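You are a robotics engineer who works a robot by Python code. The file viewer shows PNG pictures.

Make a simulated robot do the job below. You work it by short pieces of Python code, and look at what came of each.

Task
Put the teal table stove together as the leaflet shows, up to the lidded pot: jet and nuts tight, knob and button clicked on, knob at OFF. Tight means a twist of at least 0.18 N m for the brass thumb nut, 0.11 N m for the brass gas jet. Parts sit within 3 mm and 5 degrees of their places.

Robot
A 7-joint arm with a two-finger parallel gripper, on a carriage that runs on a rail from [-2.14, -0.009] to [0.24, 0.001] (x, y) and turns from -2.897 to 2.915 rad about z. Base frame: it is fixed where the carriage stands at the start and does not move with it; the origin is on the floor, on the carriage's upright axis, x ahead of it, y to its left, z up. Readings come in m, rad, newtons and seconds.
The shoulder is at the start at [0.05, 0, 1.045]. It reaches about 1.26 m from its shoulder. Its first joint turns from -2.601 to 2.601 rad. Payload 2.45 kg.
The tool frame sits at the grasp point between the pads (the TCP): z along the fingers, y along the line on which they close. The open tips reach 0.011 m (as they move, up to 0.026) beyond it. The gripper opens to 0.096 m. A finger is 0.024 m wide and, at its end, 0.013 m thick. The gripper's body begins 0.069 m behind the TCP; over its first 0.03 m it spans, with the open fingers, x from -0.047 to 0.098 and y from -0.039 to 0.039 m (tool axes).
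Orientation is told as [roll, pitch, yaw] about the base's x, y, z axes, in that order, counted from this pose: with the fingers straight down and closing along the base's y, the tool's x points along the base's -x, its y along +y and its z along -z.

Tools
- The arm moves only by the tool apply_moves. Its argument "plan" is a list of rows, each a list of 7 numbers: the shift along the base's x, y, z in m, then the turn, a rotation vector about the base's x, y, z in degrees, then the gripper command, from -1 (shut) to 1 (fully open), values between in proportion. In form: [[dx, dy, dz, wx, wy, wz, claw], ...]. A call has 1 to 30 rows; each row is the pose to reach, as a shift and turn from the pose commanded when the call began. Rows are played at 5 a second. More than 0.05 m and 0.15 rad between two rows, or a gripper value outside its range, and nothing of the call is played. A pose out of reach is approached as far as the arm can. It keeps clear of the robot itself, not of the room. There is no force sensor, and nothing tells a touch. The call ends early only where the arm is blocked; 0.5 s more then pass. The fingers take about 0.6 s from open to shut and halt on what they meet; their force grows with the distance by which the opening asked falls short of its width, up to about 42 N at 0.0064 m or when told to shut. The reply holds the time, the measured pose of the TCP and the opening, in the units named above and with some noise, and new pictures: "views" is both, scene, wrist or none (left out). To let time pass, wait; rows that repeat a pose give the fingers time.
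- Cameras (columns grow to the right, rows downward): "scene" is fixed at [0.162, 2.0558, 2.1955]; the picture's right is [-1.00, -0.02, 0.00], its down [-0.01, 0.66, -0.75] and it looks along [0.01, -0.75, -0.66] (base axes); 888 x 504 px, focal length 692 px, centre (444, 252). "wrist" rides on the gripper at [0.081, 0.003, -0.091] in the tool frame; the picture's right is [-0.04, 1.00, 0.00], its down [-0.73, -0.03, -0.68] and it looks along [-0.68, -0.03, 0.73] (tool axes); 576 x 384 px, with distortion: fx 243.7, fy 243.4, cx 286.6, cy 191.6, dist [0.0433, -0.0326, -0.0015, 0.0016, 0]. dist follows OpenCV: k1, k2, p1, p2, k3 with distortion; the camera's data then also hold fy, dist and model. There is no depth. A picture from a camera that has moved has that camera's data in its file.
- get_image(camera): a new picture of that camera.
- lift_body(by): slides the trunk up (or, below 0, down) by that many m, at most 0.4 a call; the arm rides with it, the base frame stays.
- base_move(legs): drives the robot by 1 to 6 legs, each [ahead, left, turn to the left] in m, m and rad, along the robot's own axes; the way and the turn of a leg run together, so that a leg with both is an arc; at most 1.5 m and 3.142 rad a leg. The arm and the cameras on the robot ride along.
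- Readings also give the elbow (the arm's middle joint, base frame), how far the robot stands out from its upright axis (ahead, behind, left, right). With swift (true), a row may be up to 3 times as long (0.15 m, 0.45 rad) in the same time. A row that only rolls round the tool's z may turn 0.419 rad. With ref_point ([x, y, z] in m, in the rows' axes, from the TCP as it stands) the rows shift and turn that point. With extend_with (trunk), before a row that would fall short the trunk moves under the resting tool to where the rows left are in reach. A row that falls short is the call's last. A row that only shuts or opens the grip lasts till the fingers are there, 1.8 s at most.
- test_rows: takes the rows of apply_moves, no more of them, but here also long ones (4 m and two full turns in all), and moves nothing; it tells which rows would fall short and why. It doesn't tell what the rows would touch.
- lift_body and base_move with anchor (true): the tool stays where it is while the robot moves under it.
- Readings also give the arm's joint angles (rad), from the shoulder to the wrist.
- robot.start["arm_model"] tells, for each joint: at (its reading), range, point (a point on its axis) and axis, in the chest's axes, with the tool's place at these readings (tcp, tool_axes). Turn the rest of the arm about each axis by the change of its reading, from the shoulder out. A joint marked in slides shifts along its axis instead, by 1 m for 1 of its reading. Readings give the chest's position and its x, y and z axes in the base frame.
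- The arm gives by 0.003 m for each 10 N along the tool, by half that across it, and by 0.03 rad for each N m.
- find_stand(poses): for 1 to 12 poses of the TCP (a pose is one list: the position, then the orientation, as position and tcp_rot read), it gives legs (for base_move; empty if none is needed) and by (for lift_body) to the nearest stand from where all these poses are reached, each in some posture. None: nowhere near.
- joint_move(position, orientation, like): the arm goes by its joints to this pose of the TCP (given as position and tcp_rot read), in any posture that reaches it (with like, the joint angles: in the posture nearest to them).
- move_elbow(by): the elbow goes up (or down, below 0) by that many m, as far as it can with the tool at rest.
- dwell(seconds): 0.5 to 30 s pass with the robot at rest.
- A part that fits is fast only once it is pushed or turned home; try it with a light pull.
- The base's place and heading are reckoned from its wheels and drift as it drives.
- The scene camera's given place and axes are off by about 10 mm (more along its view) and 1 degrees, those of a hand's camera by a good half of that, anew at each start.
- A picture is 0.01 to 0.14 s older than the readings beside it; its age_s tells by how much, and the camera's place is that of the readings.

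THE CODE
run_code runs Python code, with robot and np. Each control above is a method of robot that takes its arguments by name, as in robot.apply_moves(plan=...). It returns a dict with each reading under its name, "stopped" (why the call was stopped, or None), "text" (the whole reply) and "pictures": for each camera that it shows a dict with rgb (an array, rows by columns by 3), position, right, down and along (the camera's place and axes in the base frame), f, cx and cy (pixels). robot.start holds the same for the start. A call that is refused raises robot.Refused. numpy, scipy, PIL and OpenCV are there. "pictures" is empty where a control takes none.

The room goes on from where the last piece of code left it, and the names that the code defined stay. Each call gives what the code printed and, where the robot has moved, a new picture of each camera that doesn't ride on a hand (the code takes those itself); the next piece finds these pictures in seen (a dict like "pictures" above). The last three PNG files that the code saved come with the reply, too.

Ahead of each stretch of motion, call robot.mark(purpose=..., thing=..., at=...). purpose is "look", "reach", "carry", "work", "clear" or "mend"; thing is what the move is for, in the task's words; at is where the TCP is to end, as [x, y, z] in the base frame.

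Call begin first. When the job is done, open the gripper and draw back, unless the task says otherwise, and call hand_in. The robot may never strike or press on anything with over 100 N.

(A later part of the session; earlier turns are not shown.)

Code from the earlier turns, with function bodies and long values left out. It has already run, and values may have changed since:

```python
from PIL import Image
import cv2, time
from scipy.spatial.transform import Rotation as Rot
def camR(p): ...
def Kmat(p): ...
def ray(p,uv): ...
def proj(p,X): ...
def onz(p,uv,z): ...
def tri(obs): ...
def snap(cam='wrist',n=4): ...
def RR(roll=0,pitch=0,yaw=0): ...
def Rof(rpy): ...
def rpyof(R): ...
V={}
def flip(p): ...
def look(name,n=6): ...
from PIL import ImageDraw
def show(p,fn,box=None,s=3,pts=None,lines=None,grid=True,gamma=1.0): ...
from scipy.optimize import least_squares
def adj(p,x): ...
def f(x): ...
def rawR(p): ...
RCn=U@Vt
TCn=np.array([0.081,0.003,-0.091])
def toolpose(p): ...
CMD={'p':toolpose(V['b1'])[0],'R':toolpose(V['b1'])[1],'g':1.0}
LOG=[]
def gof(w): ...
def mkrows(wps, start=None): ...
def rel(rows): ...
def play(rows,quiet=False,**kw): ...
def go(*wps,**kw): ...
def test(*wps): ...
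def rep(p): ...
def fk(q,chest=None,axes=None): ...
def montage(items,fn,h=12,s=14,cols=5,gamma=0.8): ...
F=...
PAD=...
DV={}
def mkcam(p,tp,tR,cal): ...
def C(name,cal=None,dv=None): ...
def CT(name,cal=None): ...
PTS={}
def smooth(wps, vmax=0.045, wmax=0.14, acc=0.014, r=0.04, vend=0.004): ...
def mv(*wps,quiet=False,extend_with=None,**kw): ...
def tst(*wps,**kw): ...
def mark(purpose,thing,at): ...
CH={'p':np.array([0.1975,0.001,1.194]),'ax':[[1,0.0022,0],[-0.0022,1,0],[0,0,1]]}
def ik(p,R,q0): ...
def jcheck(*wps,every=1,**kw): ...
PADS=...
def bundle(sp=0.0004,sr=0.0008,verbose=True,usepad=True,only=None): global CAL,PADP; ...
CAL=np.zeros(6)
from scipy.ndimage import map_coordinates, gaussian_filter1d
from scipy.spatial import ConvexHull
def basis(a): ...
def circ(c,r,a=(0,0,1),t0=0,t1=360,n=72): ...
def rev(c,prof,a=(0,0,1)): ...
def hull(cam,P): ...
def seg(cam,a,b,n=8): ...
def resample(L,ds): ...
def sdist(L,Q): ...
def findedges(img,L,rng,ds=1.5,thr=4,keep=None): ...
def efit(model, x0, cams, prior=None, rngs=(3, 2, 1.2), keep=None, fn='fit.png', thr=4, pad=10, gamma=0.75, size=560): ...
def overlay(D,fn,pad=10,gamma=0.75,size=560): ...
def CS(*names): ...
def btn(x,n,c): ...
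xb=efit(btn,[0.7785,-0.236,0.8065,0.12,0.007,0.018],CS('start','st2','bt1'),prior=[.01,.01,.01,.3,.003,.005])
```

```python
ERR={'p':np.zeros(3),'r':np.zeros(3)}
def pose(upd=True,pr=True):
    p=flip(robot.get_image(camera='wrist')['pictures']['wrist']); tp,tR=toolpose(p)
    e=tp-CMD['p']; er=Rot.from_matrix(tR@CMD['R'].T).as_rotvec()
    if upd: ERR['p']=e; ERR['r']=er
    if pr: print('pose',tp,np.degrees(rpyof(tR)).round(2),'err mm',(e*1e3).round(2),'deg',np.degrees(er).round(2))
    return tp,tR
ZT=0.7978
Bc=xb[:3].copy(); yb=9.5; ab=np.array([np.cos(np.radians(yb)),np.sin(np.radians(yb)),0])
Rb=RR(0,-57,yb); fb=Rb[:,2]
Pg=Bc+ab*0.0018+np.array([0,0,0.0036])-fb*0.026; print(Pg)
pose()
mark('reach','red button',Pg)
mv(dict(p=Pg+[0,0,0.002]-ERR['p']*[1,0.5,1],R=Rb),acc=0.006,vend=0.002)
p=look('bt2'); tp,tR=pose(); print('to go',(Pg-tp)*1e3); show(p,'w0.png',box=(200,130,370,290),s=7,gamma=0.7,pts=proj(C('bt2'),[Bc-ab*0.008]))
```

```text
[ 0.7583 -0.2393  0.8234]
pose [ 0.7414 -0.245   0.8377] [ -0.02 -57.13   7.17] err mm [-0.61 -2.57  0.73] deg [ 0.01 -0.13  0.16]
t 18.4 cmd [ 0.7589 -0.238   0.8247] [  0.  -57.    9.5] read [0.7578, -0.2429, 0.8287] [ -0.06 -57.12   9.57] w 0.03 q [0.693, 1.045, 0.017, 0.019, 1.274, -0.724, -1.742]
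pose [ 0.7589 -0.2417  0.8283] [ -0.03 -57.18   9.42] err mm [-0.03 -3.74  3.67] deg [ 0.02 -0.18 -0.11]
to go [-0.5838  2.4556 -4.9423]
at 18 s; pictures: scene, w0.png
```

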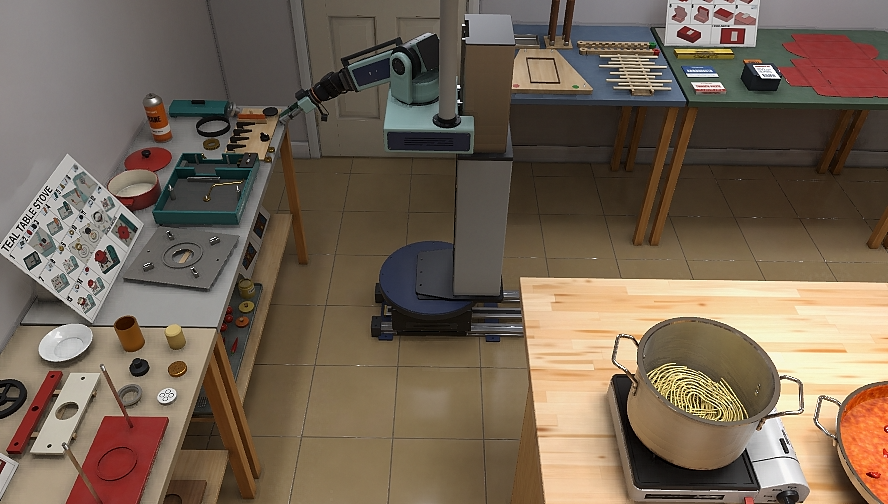

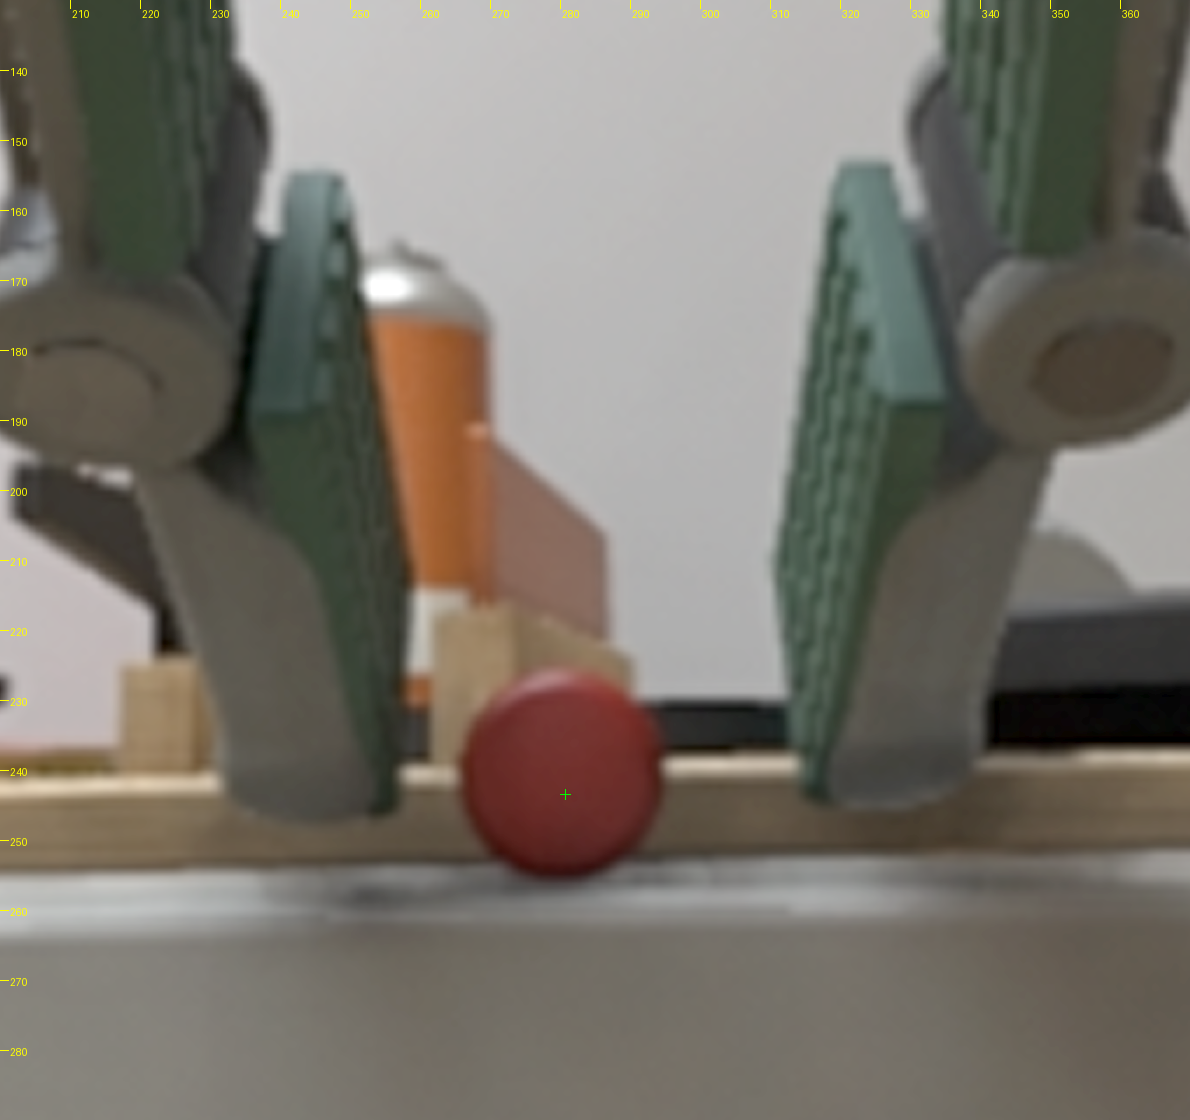

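```python
def vis(name,keys=None,fn='w0.png',h=8,s=16):
    c=C(name); its=[]
    for k,X in PTS.items():
        if keys is not None and k not in keys: continue
        Xc=(X-c['position'])@camR(c)
        if Xc[2]<0.03 or abs(Xc[0]/Xc[2])>1.25 or abs(Xc[1]/Xc[2])>0.85: continue
        uv=proj(c,X)[0]
        if 2<uv[0]<573 and 2<uv[1]<381: its.append((name,uv,k))
    montage(its,fn,h=h,s=s,cols=6); return {k:uv for _,uv,k in its}
o=vis('bt2',['sh_n','sup4','sup3','sup2','sup1','brd_nr','leaf_tr'])
for c,r in LOG[-2:]:
    p,R=fk(r['joint angles'],CH['p'],CH['ax']); print(c['p'],'fk',p,np.degrees(rpyof(R)).round(2),'read',r['position'],r['chest position'],r['robot x, y, heading'],r['trunk travel left (down, up)'])
x2=efit(btn,xb,CS('bt2'),prior=[.0001,.01,.01,.001,.0001,.0001],fn=None); print((x2-xb)*1e3)
```

```text
[ 0.742  -0.2424  0.837 ] fk [ 0.7412 -0.2466  0.8387] [ -0.08 -57.15   7.17] read [0.7434, -0.2467, 0.8402] [0.1977, 0.0003, 1.1949] [0.2004, 0.0014, -0.002] [-0.7, 0.01]
[ 0.7589 -0.238   0.8247] fk [ 0.7575 -0.2425  0.8272] [ -0.01 -57.06   9.42] read [0.7578, -0.2429, 0.8287] [0.1977, 0.0004, 1.1949] [0.2004, 0.0014, -0.002] [-0.7, 0.01]
fit [ 0.778  -0.2357  0.8071  0.1703  0.0077  0.0155] sd [0.0001 0.0002 0.0002 0.001  0.0001 0.0001] rms px 0.33 n 66
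[-0.0012  0.2918  1.4194 -0.0002  0.0261  0.0006]
at 18 s; pictures: w0.png
```

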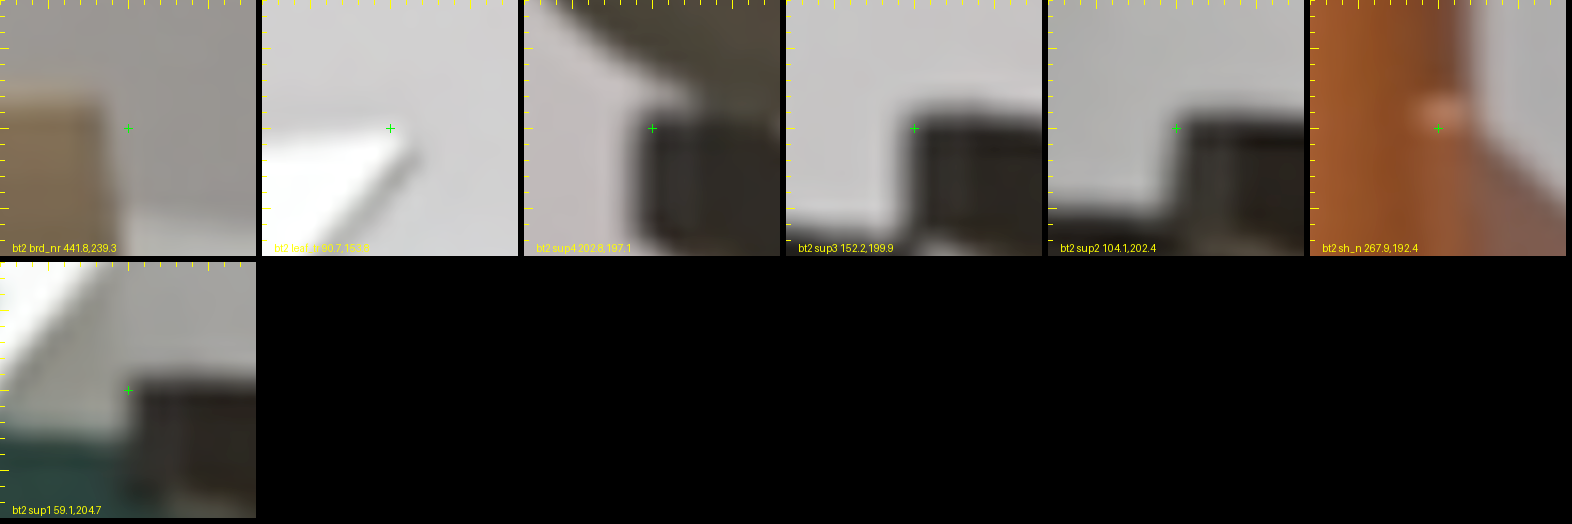

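```python
OFF_read=np.array([-0.4,1.2,-0.7])*1e-3; OFF_fk=np.array([0.6,1.4,0.8])*1e-3
def campose(p):
    R=camR(p)@RCn.T; U,_,Vt=np.linalg.svd(R); R=U@Vt
    return np.array(p['position'])-R@TCn, R
def fuse(p,r,ch=None):
    a,Ra=campose(p); b=np.array(r['position'])+OFF_read; Rb_=Rof(r['tcp_rot'])
    c,Rc=fk(r['joint angles'],CH['p'] if ch is None else ch,CH['ax']); c=c+OFF_fk
    return 0.3*a+0.3*b+0.4*c, Rot.from_matrix([Ra,Rb_,Rc]).mean([0.5,0.2,0.3]).as_matrix(), np.array([a,b,c])
def toolpose(p): return p['fused'] if 'fused' in p else campose(p)
for nm,i,ch in [('st1',0,[0.1975,0.001,1.044]),('leaf',1,[0.1975,0.001,1.044]),('st2',2,[0.1975,0.001,1.044]),('bt1',3,None),('bt2',4,None)]:
    V[nm]['fused']=fuse(V[nm],LOG[i][1],ch)[:2]; V[nm]['r']=LOG[i][1]
def look(name,n=7,pr=True):
    ps=[robot.get_image(camera='wrist')['pictures']['wrist'] for i in range(n)]
    p=dict(ps[-1]); p['rgb']=np.mean([q['rgb'].astype(float) for q in ps[1:]],0).round().astype(np.uint8)
    p=flip(p); tp,tR,al=fuse(p,LOG[-1][1]); p['fused']=(tp,tR); p['r']=LOG[-1][1]; p['cmd']=dict(CMD); V[name]=p; DV.pop(name,None)
    ERR['p']=tp-CMD['p']; ERR['r']=Rot.from_matrix(tR@CMD['R'].T).as_rotvec()
    if pr: print(name,'pose',tp,np.degrees(rpyof(tR)).round(2),'err mm',(ERR['p']*1e3).round(1),'deg',np.degrees(ERR['r']).round(2),'spread',(np.ptp(al,axis=0)*1e3).round(1))
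    return p
F['brd_nr']['bt2']=(440.2,237.3); F['leaf_tr']['bt2']=(91.6,153.8); F['sup4']['bt2']=(203.1,196.1); F['sup3']['bt2']=(152.8,199.0); F['sup2']['bt2']=(105.4,201.3); F['sup1']['bt2']=(60.4,203.9); F['sh_n']['bt2']=(268.1,191.2)
DV.clear(); bundle(sp=0.0006,only=['bstem','kstem','jstud','fstud','rstud'])
xb=efit(btn,xb,CS('start','st2','bt1','bt2'),prior=[.01,.01,.01,.3,.003,.005],fn=None)
Bc=xb[:3].copy(); Pg=Bc+ab*0.0018+np.array([0,0,0.0036])-fb*0.026
d=Pg-C('bt2')['tp']; print('to go',d*1e3)
```

```text
cal deg [ 0.511  -0.77   -0.0339] +- [0.0668 0.0761 0.0801] mm [-0.759  -0.8035  3.1188] +- [0.5995 0.1994 0.8346] pad [0.0235 0.0229 0.043  0.0485 0.0498 0.0107 0.0153 0.0166 0.0259] cost 57.37614298373184 90
b1 [0.019 0.013 0.015] [-0.71  0.96 -0.22]
bt1 [ 0.01  -0.004 -0.022] [-0.06 -0.43 -0.04]
bt2 [ 0.002 -0.005  0.01 ] [ 0.1  -0.4   0.14]
leaf [0.005 0.002 0.001] [-0.    0.09 -0.22]
st1 [-0.022 -0.006 -0.024] [ 0.65 -0.37  0.08]
st2 [-0.     0.001  0.036] [-0.01  0.2   0.49]
start [ 0.    -0.015 -0.09 ] [ 0.37  1.11 -0.2 ]
jstud [0.9282 0.2692 0.8279] [0.6 0.7 1.1] {'st1': (-0.0, 0.0), 'st2': (-0.0, -0.0)}
fstud [0.8201 0.2687 0.871 ] [0.6 0.7 0.9] {'st1': (0.1, -0.1), 'st2': (0.3, 0.1)}
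bstem [0.8205 0.1297 0.8679] [0.6 0.6 0.7] {'st1': (-0.2, 0.1), 'st2': (-0.2, -0.3), 'start': (0.0, 0.1)}
kstem [0.8206 0.0837 0.8682] [0.6 0.5 0.7] {'st1': (-0.0, -0.0), 'st2': (0.0, -0.1), 'start': (0.0, 0.1)}
rstud [1.0371 0.2697 0.8688] [0.8 0.7 1. ] {'st2': (0.1, 0.1), 'start': (0.1, -0.7)}
[[-0.2, 0.0], [-0.1, 0.1], [-0.0, 0.2], [0.3, -0.5], [-0.4, 0.2], [-0.2, 1.3], [0.0, 0.3], [0.5, -0.6]]
[[-0.3, -0.1], [-0.2, -0.5], [0.7, -0.2], [-0.1, 0.7], [-0.3, -0.0], [-0.3, -0.4], [0.9, -0.7], [-0.2, 0.5]]
fit [ 0.7774 -0.2363  0.8064  0.0724  0.0074  0.0155] sd [0.0006 0.0002 0.0002 0.0343 0.0002 0.0011] rms px 0.54 n 168
to go [-0.4995  2.2542 -4.0889]
at 18 s; pictures: none, as the robot has not moved
```

```python
mark('reach','red button',Pg)
go(dict(p=CMD['p']+[-0.0001,0.0023,-0.0037],g=gof(0.022),n=2))
p=look('bt3'); print('to go',(Pg-p['fused'][0])*1e3); show(p,'w0.png',box=(220,170,350,280),s=9,gamma=0.7,pts=proj(C('bt3'),[Bc-ab*0.008]))
```

```text
t 19.1 cmd [ 0.7588 -0.2357  0.821 ] [  0.  -57.    9.5] read [0.7604, -0.2391, 0.8244] [ -0.06 -57.12   9.57] w 0.0217 q [0.688, 1.038, 0.017, 0.019, 1.283, -0.717, -1.751]
bt3 pose [ 0.759  -0.2381  0.8249] [ -0.15 -57.11   9.56] err mm [ 0.2 -2.4  4. ] deg [-0.06 -0.13 -0.07] spread [1.9 0.7 2.3]
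to go [-1.2519 -1.4844 -0.7543]
at 19 s; pictures: scene, w0.png
```

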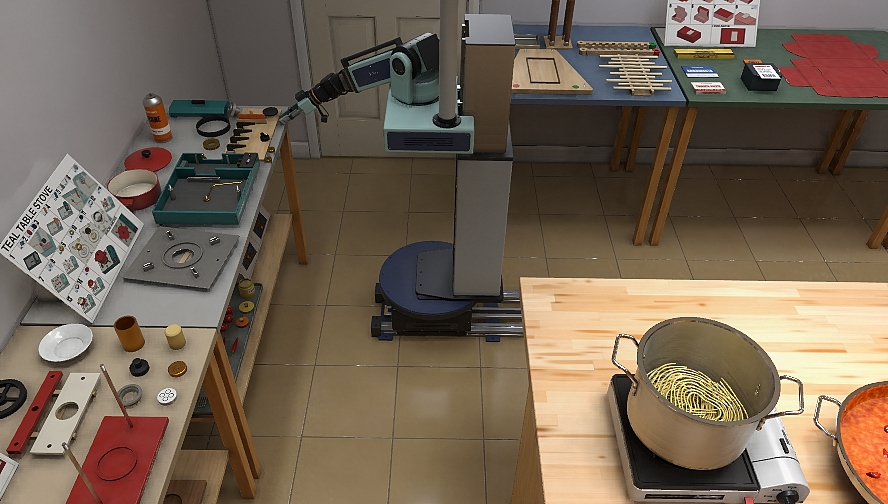

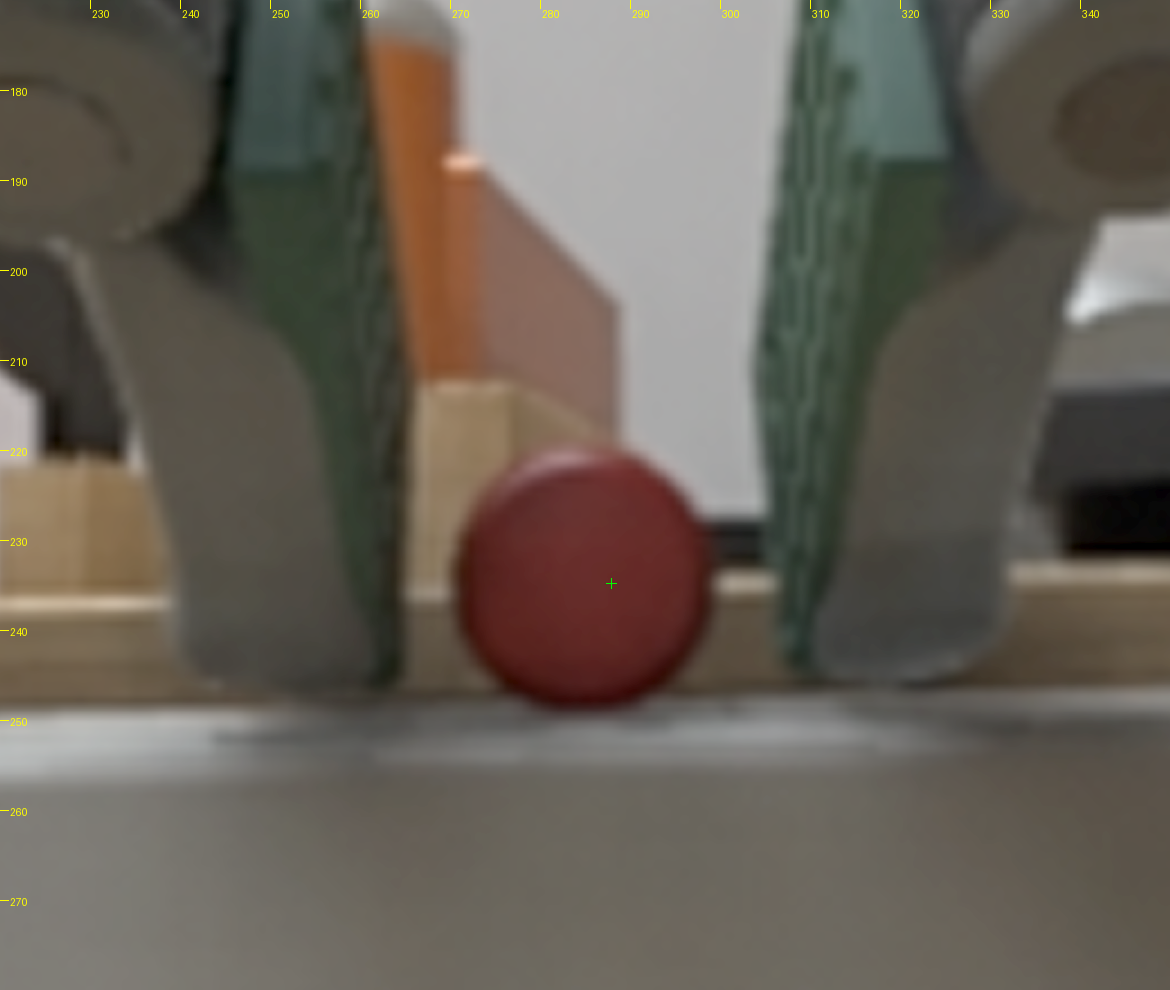

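```python
go(dict(g=gof(0.0085)))
p=look('bt4'); show(p,'w0.png',box=(220,170,350,280),s=9,gamma=0.7)
```

```text
t 19.8 cmd [ 0.7588 -0.2357  0.821 ] [  0.  -57.    9.5] read [0.7604, -0.2391, 0.8244] [ -0.06 -57.12   9.57] w 0.016 q [0.688, 1.038, 0.017, 0.019, 1.283, -0.717, -1.751]
bt4 pose [ 0.759  -0.2381  0.8249] [ -0.15 -57.11   9.55] err mm [ 0.2 -2.4  4. ] deg [-0.06 -0.13 -0.07] spread [1.9 0.6 2.3]
at 20 s; pictures: scene, w0.png
```

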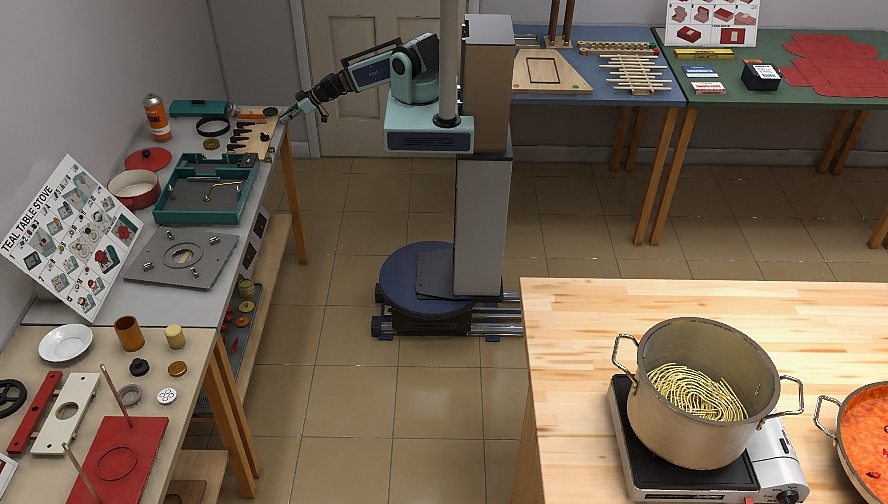

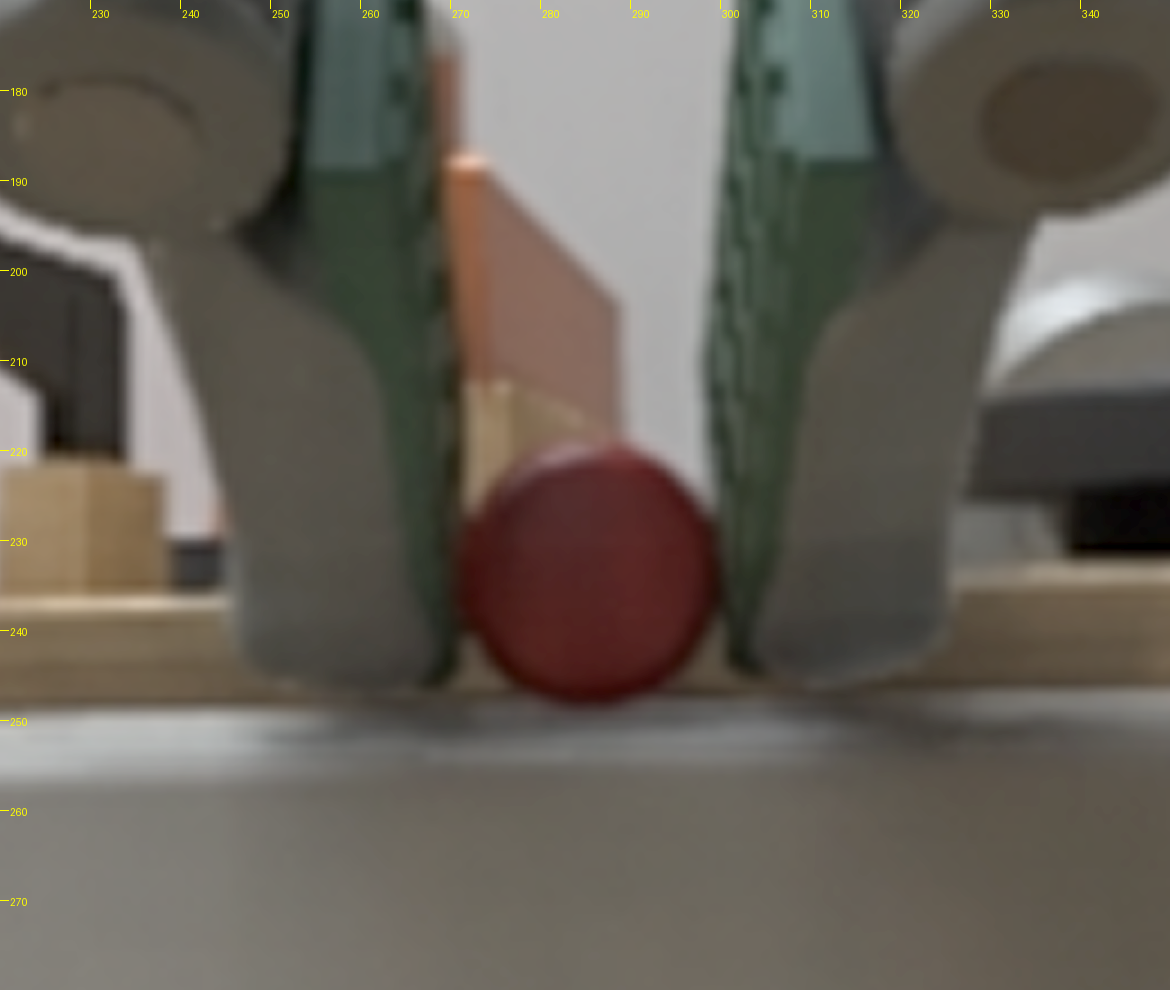

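```python
a_t=np.array([-np.sin(np.radians(33)),0,np.cos(np.radians(33))])
Bt0=Rb.T@(Bc-(Pg+[0,0,0.0004])); u_t=np.cross(a_t,[0,1,0])
def btn_t(x,n,c):
    cc=Bt0+u_t*x[0]+np.array([0,x[1],0]); r=x[2]; L=0.016
    return [hull(c,rev(cc,[(r-0.001,-L/2),(r,-L/2+0.001),(r,L/2)],a_t))]
x=efit(btn_t,[0,0,0.0077],{'bt4':CT('bt4')},fn=None); Bt=Bt0+u_t*x[0]+np.array([0,x[1],0]); print(Bt0,Bt)
Rp=RR(0,33,0); print(Rp@a_t)
hov=PTS['bstem']+[-0.014,0,0.008+0.008]-Rp@Bt; print(hov)
W=[dict(p=CMD['p']+[0.008,0,0.03],R=RR(0,-50,8),r=0.02),dict(p=[0.80,-0.12,0.92],R=RR(0,-15,3),r=0.08),dict(p=hov+[0,-0.04,0.012],R=RR(0,27,0),r=0.03),dict(p=hov-ERR['p']*0.5,R=Rp)]
jcheck(*W); t=robot.test_rows(plan=rel(smooth(W)))['text']; print(t)
if 'every row' in t:
    mark('carry','red button',hov)
    mv(*W); p=look('bt5',8); show(p,'w0.png')
```

```text
fit [0.0003 0.     0.0078] sd [0.0002 0.0002 0.0001] rms px 0.3 n 58
[ 0.0043 -0.      0.0267] [0.0041 0.     0.0265]
[-0.  0. -1.]
[0.8243 0.1296 0.9039]
14 rows; min [-0.18  1.09  0.01  0.01  0.   -1.98 -1.58] max [ 0.66  1.47  0.13  0.13  1.14 -0.69  0.2 ] end [-0.18  1.42  0.13  0.13  0.11 -1.98  0.2 ] OK max step [0.09 0.09 0.02 0.02 0.3  0.16 0.34]
every row is in reach
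t 23.3 cmd [0.8242 0.1309 0.9019] [-0. 33. -0.] read [0.8248, 0.1274, 0.9051] [ 0.23 33.06  0.11] w 0.016 q [-0.176, 1.419, 0.126, 0.127, 0.108, -1.984, 0.194]
bt5 pose [0.8238 0.1285 0.9047] [ 0.1  33.01 -0.  ] err mm [-0.4 -2.4  2.8] deg [ 0.08  0.01 -0.06] spread [1.3 1.1 0.8]
at 23 s; pictures: scene, w0.png
```

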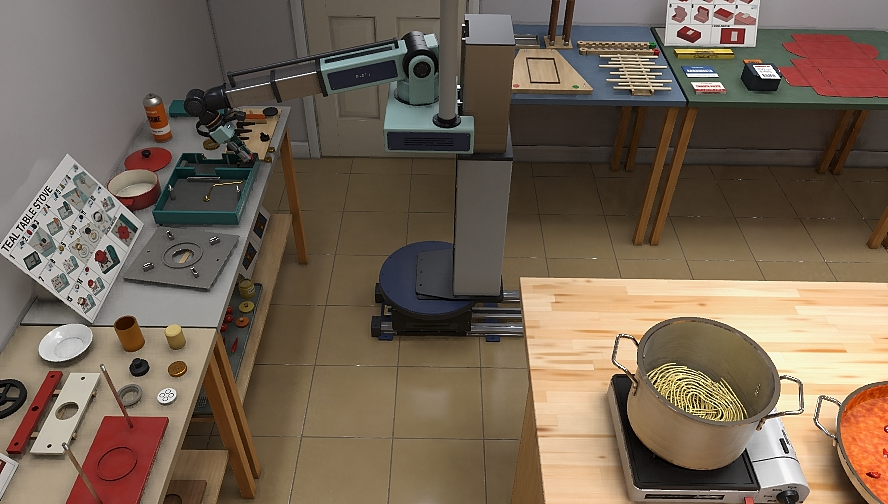

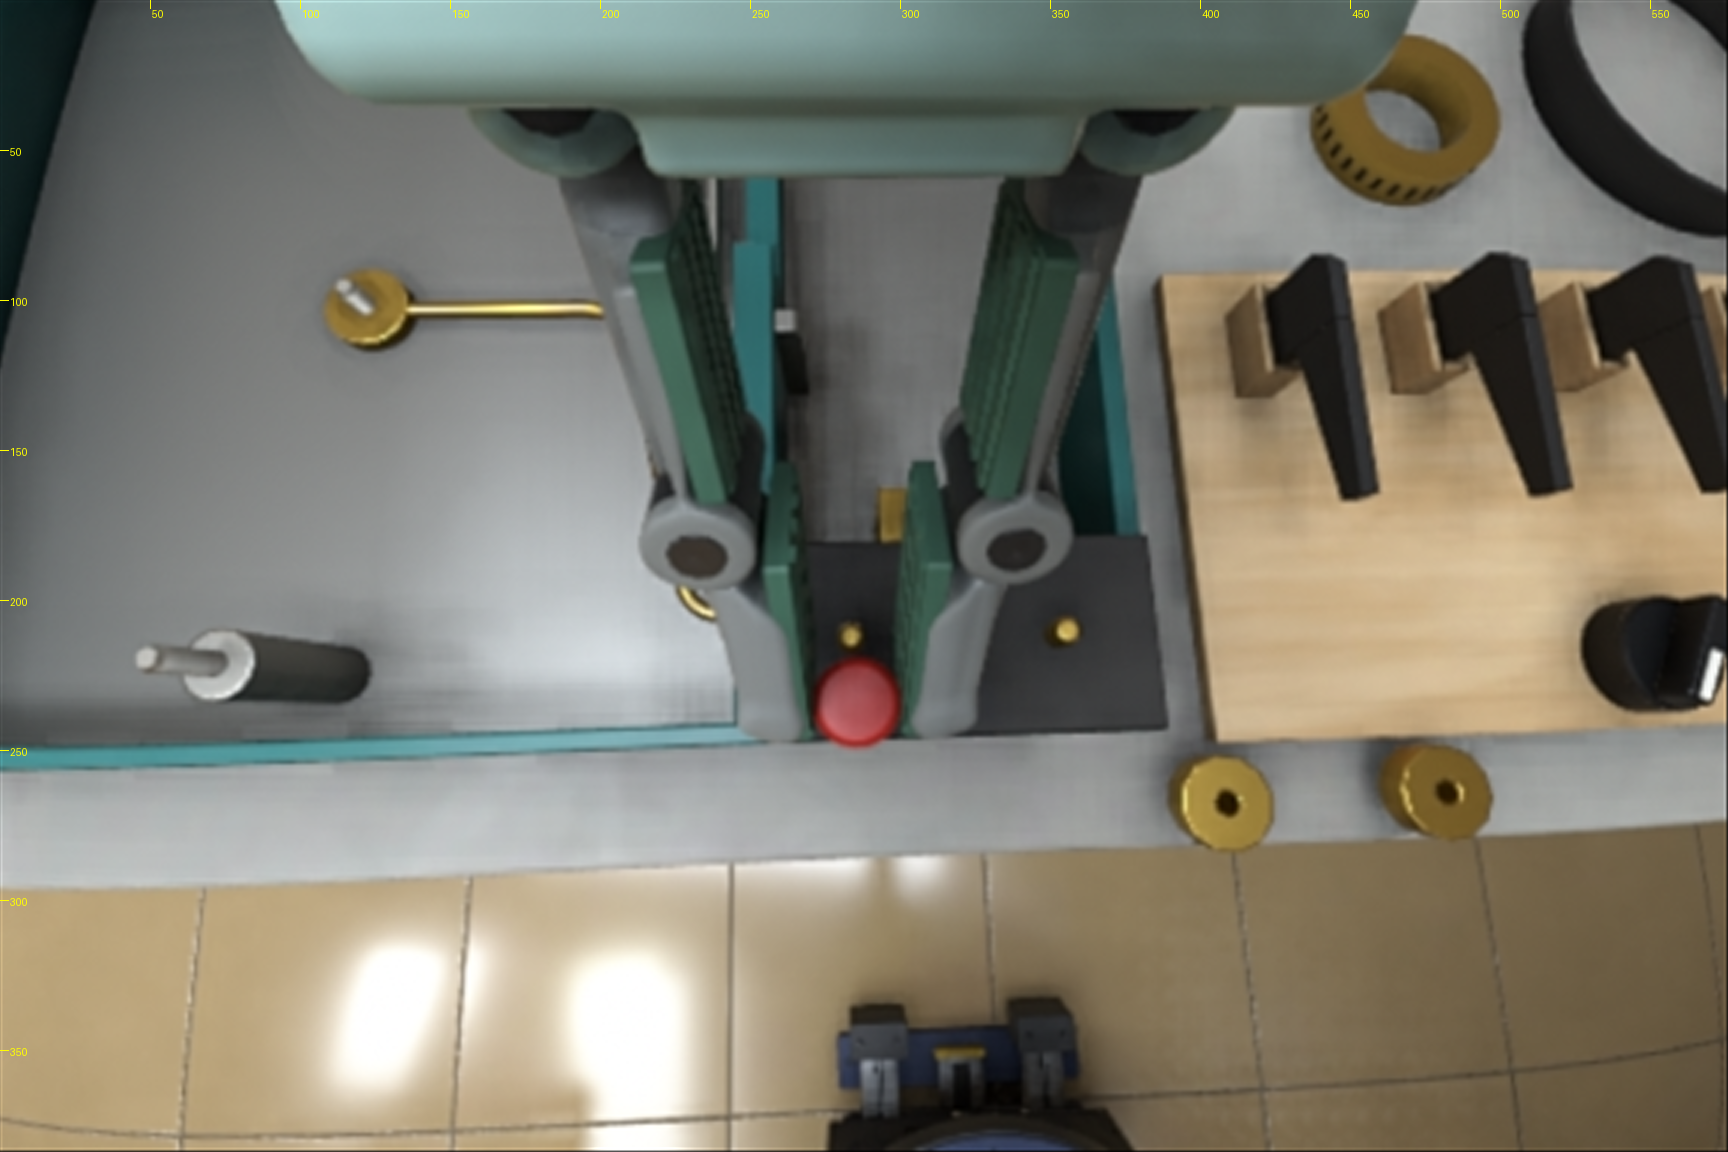

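```python
o=vis('bt5',['jstud','fstud','bstem','kstem','pan_fr','pan_nr','brd_fl','nut1','white','sup1','sup2','sup3'])
x=efit(btn_t,[0,0,0.0077],{'bt5':CT('bt5')})
```

```text
fit [-0.0005 -0.0004  0.007 ] sd [0.0002 0.0002 0.0001] rms px 0.51 n 54
at 23 s; pictures: w0.png, fit.png
```

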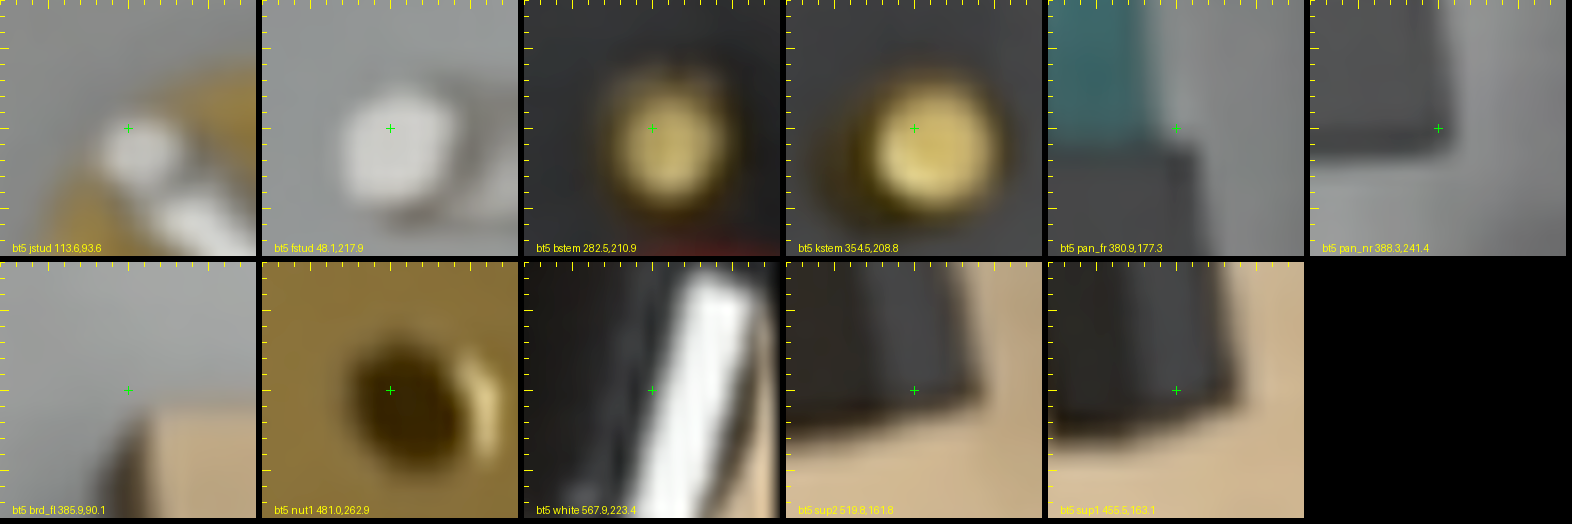

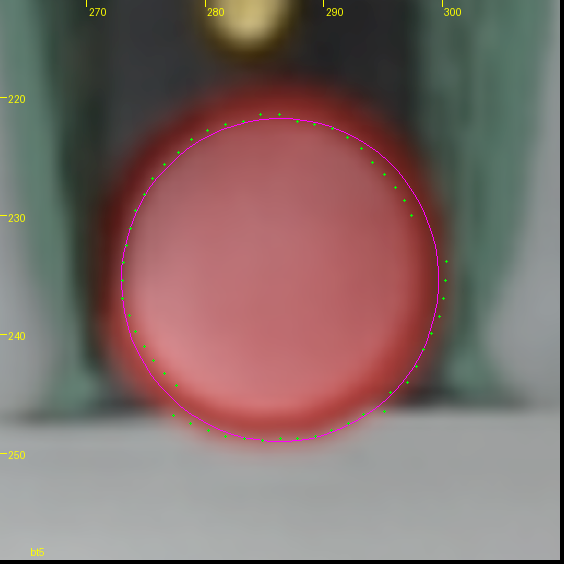

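```python
def addobs(name,D):
    for k,uv in D.items(): F.setdefault(k,{})[name]=uv
addobs('bt5',dict(jstud=(114.5,95.0),fstud=(48.5,219.3),bstem=(283.6,212.1),kstem=(355.9,210.0),pan_fr=(382.1,178.1),pan_nr=(389.4,243.0),brd_fl=(387.1,91.3),nut1=(482.6,264.0),sup2=(521.6,163.2),sup1=(457,164.6)))
bundle(sp=0.0008,only=['bstem','kstem','jstud','fstud','rstud','pan_fr','pan_nr','nut1','sup1','sup2','brd_fl'])
x=efit(btn_t,[0,0,0.0077],{'bt4':CT('bt4')},fn=None); Bt=Bt0+u_t*x[0]+np.array([0,x[1],0])
c=C('bt5'); Bw=c['tp']+c['tR']@Bt; print('button centre',Bw,'axis',c['tR']@a_t,'offset',(PTS['bstem']-Bw)*1e3, proj(c,Bw+[0,0,0.007]))
def cylv(x,n,c): return [hull(c,rev([x[0],x[1],x[2]],[(x[3],0),(x[3],-0.0105)]))]
```

```text
cal deg [ 0.5181 -0.7784 -0.0574] +- [0.0627 0.0729 0.0738] mm [-0.8704 -0.8316  3.1143] +- [0.5565 0.1795 0.7344] pad [0.0235 0.0228 0.0429 0.0485 0.0497 0.0106 0.0153 0.0166 0.0257] cost 60.62585094545099 110
b1 [0.013 0.01  0.013] [-1.13  1.07 -0.19]
bt1 [ 0.009 -0.004 -0.02 ] [-0.06 -0.59  0.03]
bt2 [ 0.001 -0.004  0.013] [ 0.1  -0.56  0.21]
bt5 [ 0.008 -0.015  0.011] [ 0.69  0.39 -0.14]
leaf [0.004 0.002 0.001] [-0.    0.14 -0.35]
st1 [-0.023  0.011 -0.035] [ 0.41 -0.63  0.15]
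st2 [-0.001  0.003  0.035] [-0.17  0.12  0.57]
start [ 0.01  -0.011 -0.095] [ 0.33  0.92 -0.26]
jstud [0.928  0.2689 0.8276] [0.6 0.7 0.9] {'st1': (0.0, 0.2), 'st2': (0.1, 0.0), 'bt5': (0.0, -0.2)}
fstud [0.8199 0.2684 0.8711] [0.6 0.7 0.8] {'st1': (0.0, -0.2), 'st2': (0.2, 0.0), 'bt5': (0.1, 0.0)}
bstem [0.8204 0.1294 0.868 ] [0.5 0.5 0.8] {'st1': (-0.2, -0.0), 'st2': (-0.3, -0.3), 'start': (0.0, 0.1), 'bt5': (-0.0, 0.2)}
kstem [0.8206 0.0834 0.8683] [0.5 0.5 0.7] {'st1': (-0.0, -0.1), 'st2': (-0.1, -0.1), 'start': (0.0, 0.1), 'bt5': (-0.0, 0.1)}
pan_fr [0.8432 0.0602 0.8583] [0.5 0.5 0.7] {'st1': (-0.3, -0.1), 'st2': (-0.1, -0.3), 'start': (0.1, 0.1), 'bt5': (0.1, 0.3)}
pan_nr [0.7994 0.0598 0.8582] [0.6 0.5 0.7] {'st2': (-0.0, 0.1), 'start': (-0.1, 0.1), 'bt5': (0.1, -0.1)}
rstud [1.0369 0.2695 0.8688] [0.9 0.7 1. ] {'st2': (0.1, 0.1), 'start': (0.1, -0.6)}
brd_fl [0.9431 0.0244 0.806 ] [0.7 0.6 0.9] {'st1': (0.1, 0.2), 'b1': (0.0, 0.0), 'bt5': (-0.1, -0.2)}
nut1 [ 0.7786 -0.0359  0.8132] [0.7 0.6 0.7] {'start': (0.0, -0.1), 'st2': (-0.0, -0.1), 'bt5': (-0.1, 0.1)}
sup2 [ 0.855  -0.0507  0.8489] [0.6 0.6 0.6] {'bt1': (0.0, 0.1), 'st1': (0.2, -0.0), 'st2': (0.1, -0.2), 'bt2': (-0.1, 0.1), 'bt5': (-0.1, -0.1)}
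sup1 [ 0.8549 -0.0008  0.8489] [0.5 0.6 0.7] {'st1': (0.1, 0.2), 'st2': (-0.1, 0.1), 'bt1': (-0.1, 0.0), 'bt2': (0.0, -0.1), 'bt5': (-0.0, -0.2)}
[[-0.2, 0.0], [-0.1, 0.1], [-0.0, 0.2], [0.3, -0.6], [-0.4, 0.3], [-0.2, 1.3], [0.0, 0.3], [0.5, -0.5]]
[[-0.3, -0.1], [-0.2, -0.5], [0.7, -0.2], [-0.1, 0.7], [-0.3, -0.0], [-0.3, -0.3], [0.9, -0.7], [-0.2, 0.5]]
fit [0.0004 0.     0.0078] sd [0.0002 0.0002 0.0001] rms px 0.3 n 58
button centre [0.8068 0.1289 0.8846] axis [ 0.0001  0.0016 -1.    ] offset [ 13.6095   0.4631 -16.5896] [[285.4354 233.6298]]
at 23 s; pictures: none, as the robot has not moved
```

```python
def track(name,ref,keys,h=5,srch=4):
    # find map points in view 'name' by matching warped patches from view 'ref' (points lie on roughly level patches)
    c=C(name); r=C(ref); out={}
    for k in keys:
        X=PTS[k]; u0=proj(c,X)[0]
        if not(8<u0[0]<567 and 8<u0[1]<375): continue
        ur=np.array(F[k][ref]) if ref in F.get(k,{}) else proj(r,X)[0]
        g=np.arange(-h,h+0.01,0.5); GX,GY=np.meshgrid(g,g)
        J=np.array([proj(r,onz(c,u0+d,X[2]))[0]-proj(r,X)[0] for d in ([1,0],[0,1])]).T
        src=ur+np.stack([GX,GY],-1)@J.T
        T=np.stack([map_coordinates(r['rgb'][...,i].astype(float),[src[...,1],src[...,0]],order=3) for i in range(3)],-1)
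        T=T-T.mean((0,1)); T/=np.linalg.norm(T)
        x0,y0=int(u0[0])-h-srch-4,int(u0[1])-h-srch-4; x0=max(x0,0); y0=max(y0,0); crop=c['rgb'][y0:y0+2*(h+srch+5),x0:x0+2*(h+srch+5)].astype(float)
        def cost(d):
            Pp=np.stack([map_coordinates(crop[...,i],[GY+u0[1]+d[1]-y0,GX+u0[0]+d[0]-x0],order=3,mode='nearest') for i in range(3)],-1)
            Pp=Pp-Pp.mean((0,1)); return (Pp/np.linalg.norm(Pp)-T).ravel()
        cand=[(a,b) for a in np.arange(-srch,srch+.1,1) for b in np.arange(-srch,srch+.1,1)]
        d0=min(cand,key=lambda d:(cost(d)**2).sum()); s=least_squares(lambda d:cost(np.array(d0)+d-10),[10,10],diff_step=0.005); d=np.array(d0)+s.x-10
        ncc=1-s.cost
        if ncc>0.85: out[k]=tuple(u0+d)
        else: print('drop',k,round(ncc,2))
    return out
def reg(name,obs,sp=0.0015,sr=0.001):
    keys=list(obs); X=np.array([PTS[k] for k in keys]); U_=np.array([obs[k] for k in keys])
    f=lambda dv: np.r_[((proj(C(name,dv=dv),X)-U_)/0.25).ravel(),dv[:3]/sr,dv[3:]/sp]
    s=least_squares(f,np.zeros(6),x_scale=0.001,loss='soft_l1',f_scale=2); DV[name]=s.x; c=C(name)
    if 'cmd' in V[name]: ERR['p']=c['tp']-V[name]['cmd']['p']
    print('reg',name,'dv deg',np.degrees(s.x[:3]).round(2),'mm',(s.x[3:]*1e3).round(2),'tp',c['tp'],'err',(ERR['p']*1e3).round(2),'res',{k:tuple((proj(c,PTS[k])[0]-obs[k]).round(1).tolist()) for k in keys})
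    return c
mark('carry','red button',CMD['p']+[0.0136,0.0005,-0.0186])
mv(dict(p=CMD['p']+[0.0136,0.0005,-0.006]),acc=0.005,vend=0.002)
look('bt6'); c=reg('bt6',track('bt6','bt5',['jstud','fstud','kstem','pan_fr','pan_nr','brd_fl','nut1','sup1']))
Bw=c['tp']+c['tR']@Bt; print('offset',(PTS['bstem']-Bw)*1e3)
```

```text
t 24.1 cmd [0.8378 0.1314 0.8959] [-0. 33. -0.] read [0.8371, 0.1281, 0.8991] [ 0.11 33.17  0.11] w 0.016 q [-0.175, 1.412, 0.133, 0.136, 0.106, -1.983, 0.19]
bt6 pose [0.8372 0.1295 0.8977] [ 0.09 33.21  0.11] err mm [-0.6 -1.8  1.8] deg [0.08 0.21 0.06] spread [1.2 0.6 2.1]
reg bt6 dv deg [-0.02  0.1  -0.11] mm [-0.4  -0.53  0.76] tp [0.8368 0.129  0.8985] err [-1.02 -2.37  2.59] res {'jstud': (0.2, 0.0), 'fstud': (-0.1, -0.4), 'kstem': (-0.1, -0.2), 'pan_fr': (-0.1, 0.3), 'pan_nr': (0.4, 0.2), 'brd_fl': (-0.3, 0.1), 'nut1': (0.2, 0.1), 'sup1': (-0.2, -0.1)}
offset [  1.425    0.3282 -10.6168]
at 24 s; pictures: scene
```

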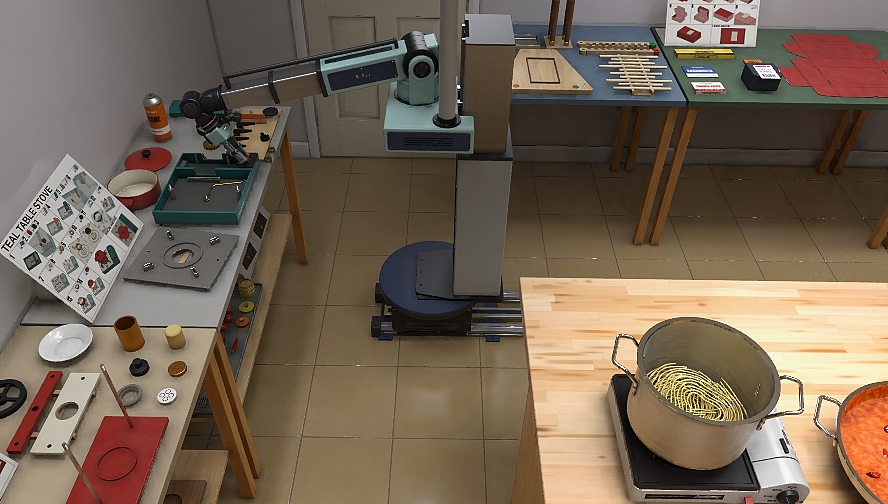

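```python
mark('work','red button',CMD['p']+[0.0013,0.0003,-0.0126])
p0=CMD['p'].copy()
go(dict(p=p0+[0.0012,0.0003,-0.001],n=2),dict(p=p0+[0.0012,0.0003,-0.008],v=0.002))
look('bt7'); c=reg('bt7',track('bt7','bt5',['jstud','fstud','kstem','pan_fr','pan_nr','brd_fl','nut1','sup1']))
Bw=c['tp']+c['tR']@Bt; print('offset',(PTS['bstem']-Bw)*1e3)
montage([('bt6',(285.4,233.6)),('bt7',(285.4,233.6))],'w0.png',h=25,s=12,cols=2)
```

```text
t 25.7 cmd [0.839  0.1317 0.8879] [-0. 33. -0.] read [0.8393, 0.1283, 0.889] [ 0.29 33.29  0.06] w 0.016 q [-0.173, 1.4, 0.134, 0.136, 0.108, -1.97, 0.187]
bt7 pose [0.8383 0.1294 0.8893] [ 0.3  33.23  0.1 ] err mm [-0.8 -2.3  1.4] deg [ 0.25  0.23 -0.06] spread [1.1 1.4 1.7]
drop pan_nr 0.8
reg bt7 dv deg [-0.04  0.14 -0.05] mm [ 0.5  -0.22  0.01] tp [0.8388 0.1291 0.8893] err [-0.25 -2.53  1.37] res {'jstud': (0.2, 0.2), 'fstud': (-0.1, -0.2), 'kstem': (-0.0, -0.1), 'pan_fr': (0.2, 0.0), 'brd_fl': (-0.3, 0.0), 'nut1': (0.4, 0.3), 'sup1': (-0.3, -0.0)}
offset [-0.5146  0.1145 -1.4144]
at 26 s; pictures: scene, w0.png
```

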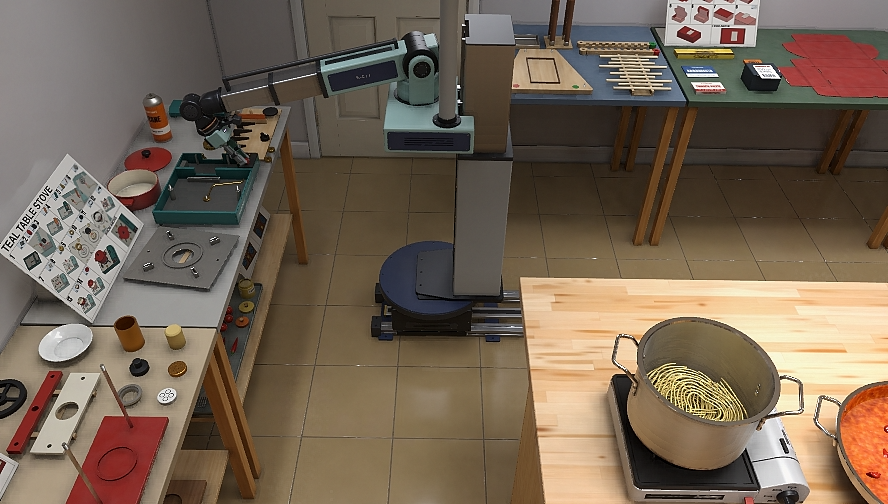

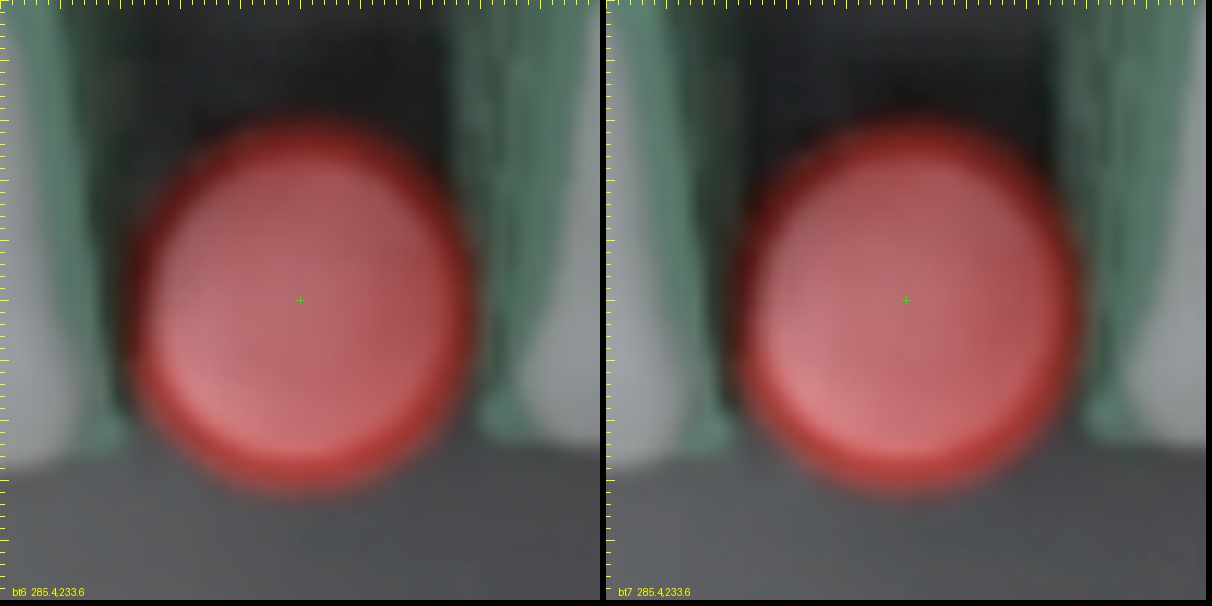

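```python
p0=CMD['p'].copy()
go(dict(p=p0+[-0.0003,0,-0.0085],v=0.002))
look('bt8'); c=reg('bt8',track('bt8','bt7',['jstud','fstud','kstem','pan_fr','pan_nr','brd_fl','nut1','sup1']),sr=0.002)
Bw=c['tp']+c['tR']@Bt; print('offset',(PTS['bstem']-Bw)*1e3)
montage([('bt7',(285.4,233.6)),('bt8',(285.4,233.6))],'w0.png',h=25,s=12,cols=2)
```

```text
t 27.0 cmd [0.8387 0.1317 0.8794] [-0. 33. -0.] read [0.8405, 0.1271, 0.8881] [ 0.23 33.63  0.  ] w 0.016 q [-0.173, 1.396, 0.136, 0.138, 0.108, -1.976, 0.188]
bt8 pose [0.8392 0.1291 0.8876] [ 0.15 33.68 -0.04] err mm [ 0.5 -2.6  8.1] deg [ 0.13  0.68 -0.12] spread [2.  1.8 1.3]
reg bt8 dv deg [-0.01 -0.01 -0.01] mm [-0.28  0.08  0.21] tp [0.839  0.1292 0.8878] err [ 0.21 -2.51  8.36] res {'jstud': (0.1, 0.1), 'fstud': (-0.1, -0.0), 'kstem': (0.0, -0.1), 'pan_fr': (0.0, 0.0), 'pan_nr': (-0.1, 0.0), 'brd_fl': (0.2, -0.0), 'nut1': (0.0, -0.1), 'sup1': (-0.1, 0.1)}
offset [-0.5728  0.1247  0.0029]
at 27 s; pictures: scene, w0.png
```

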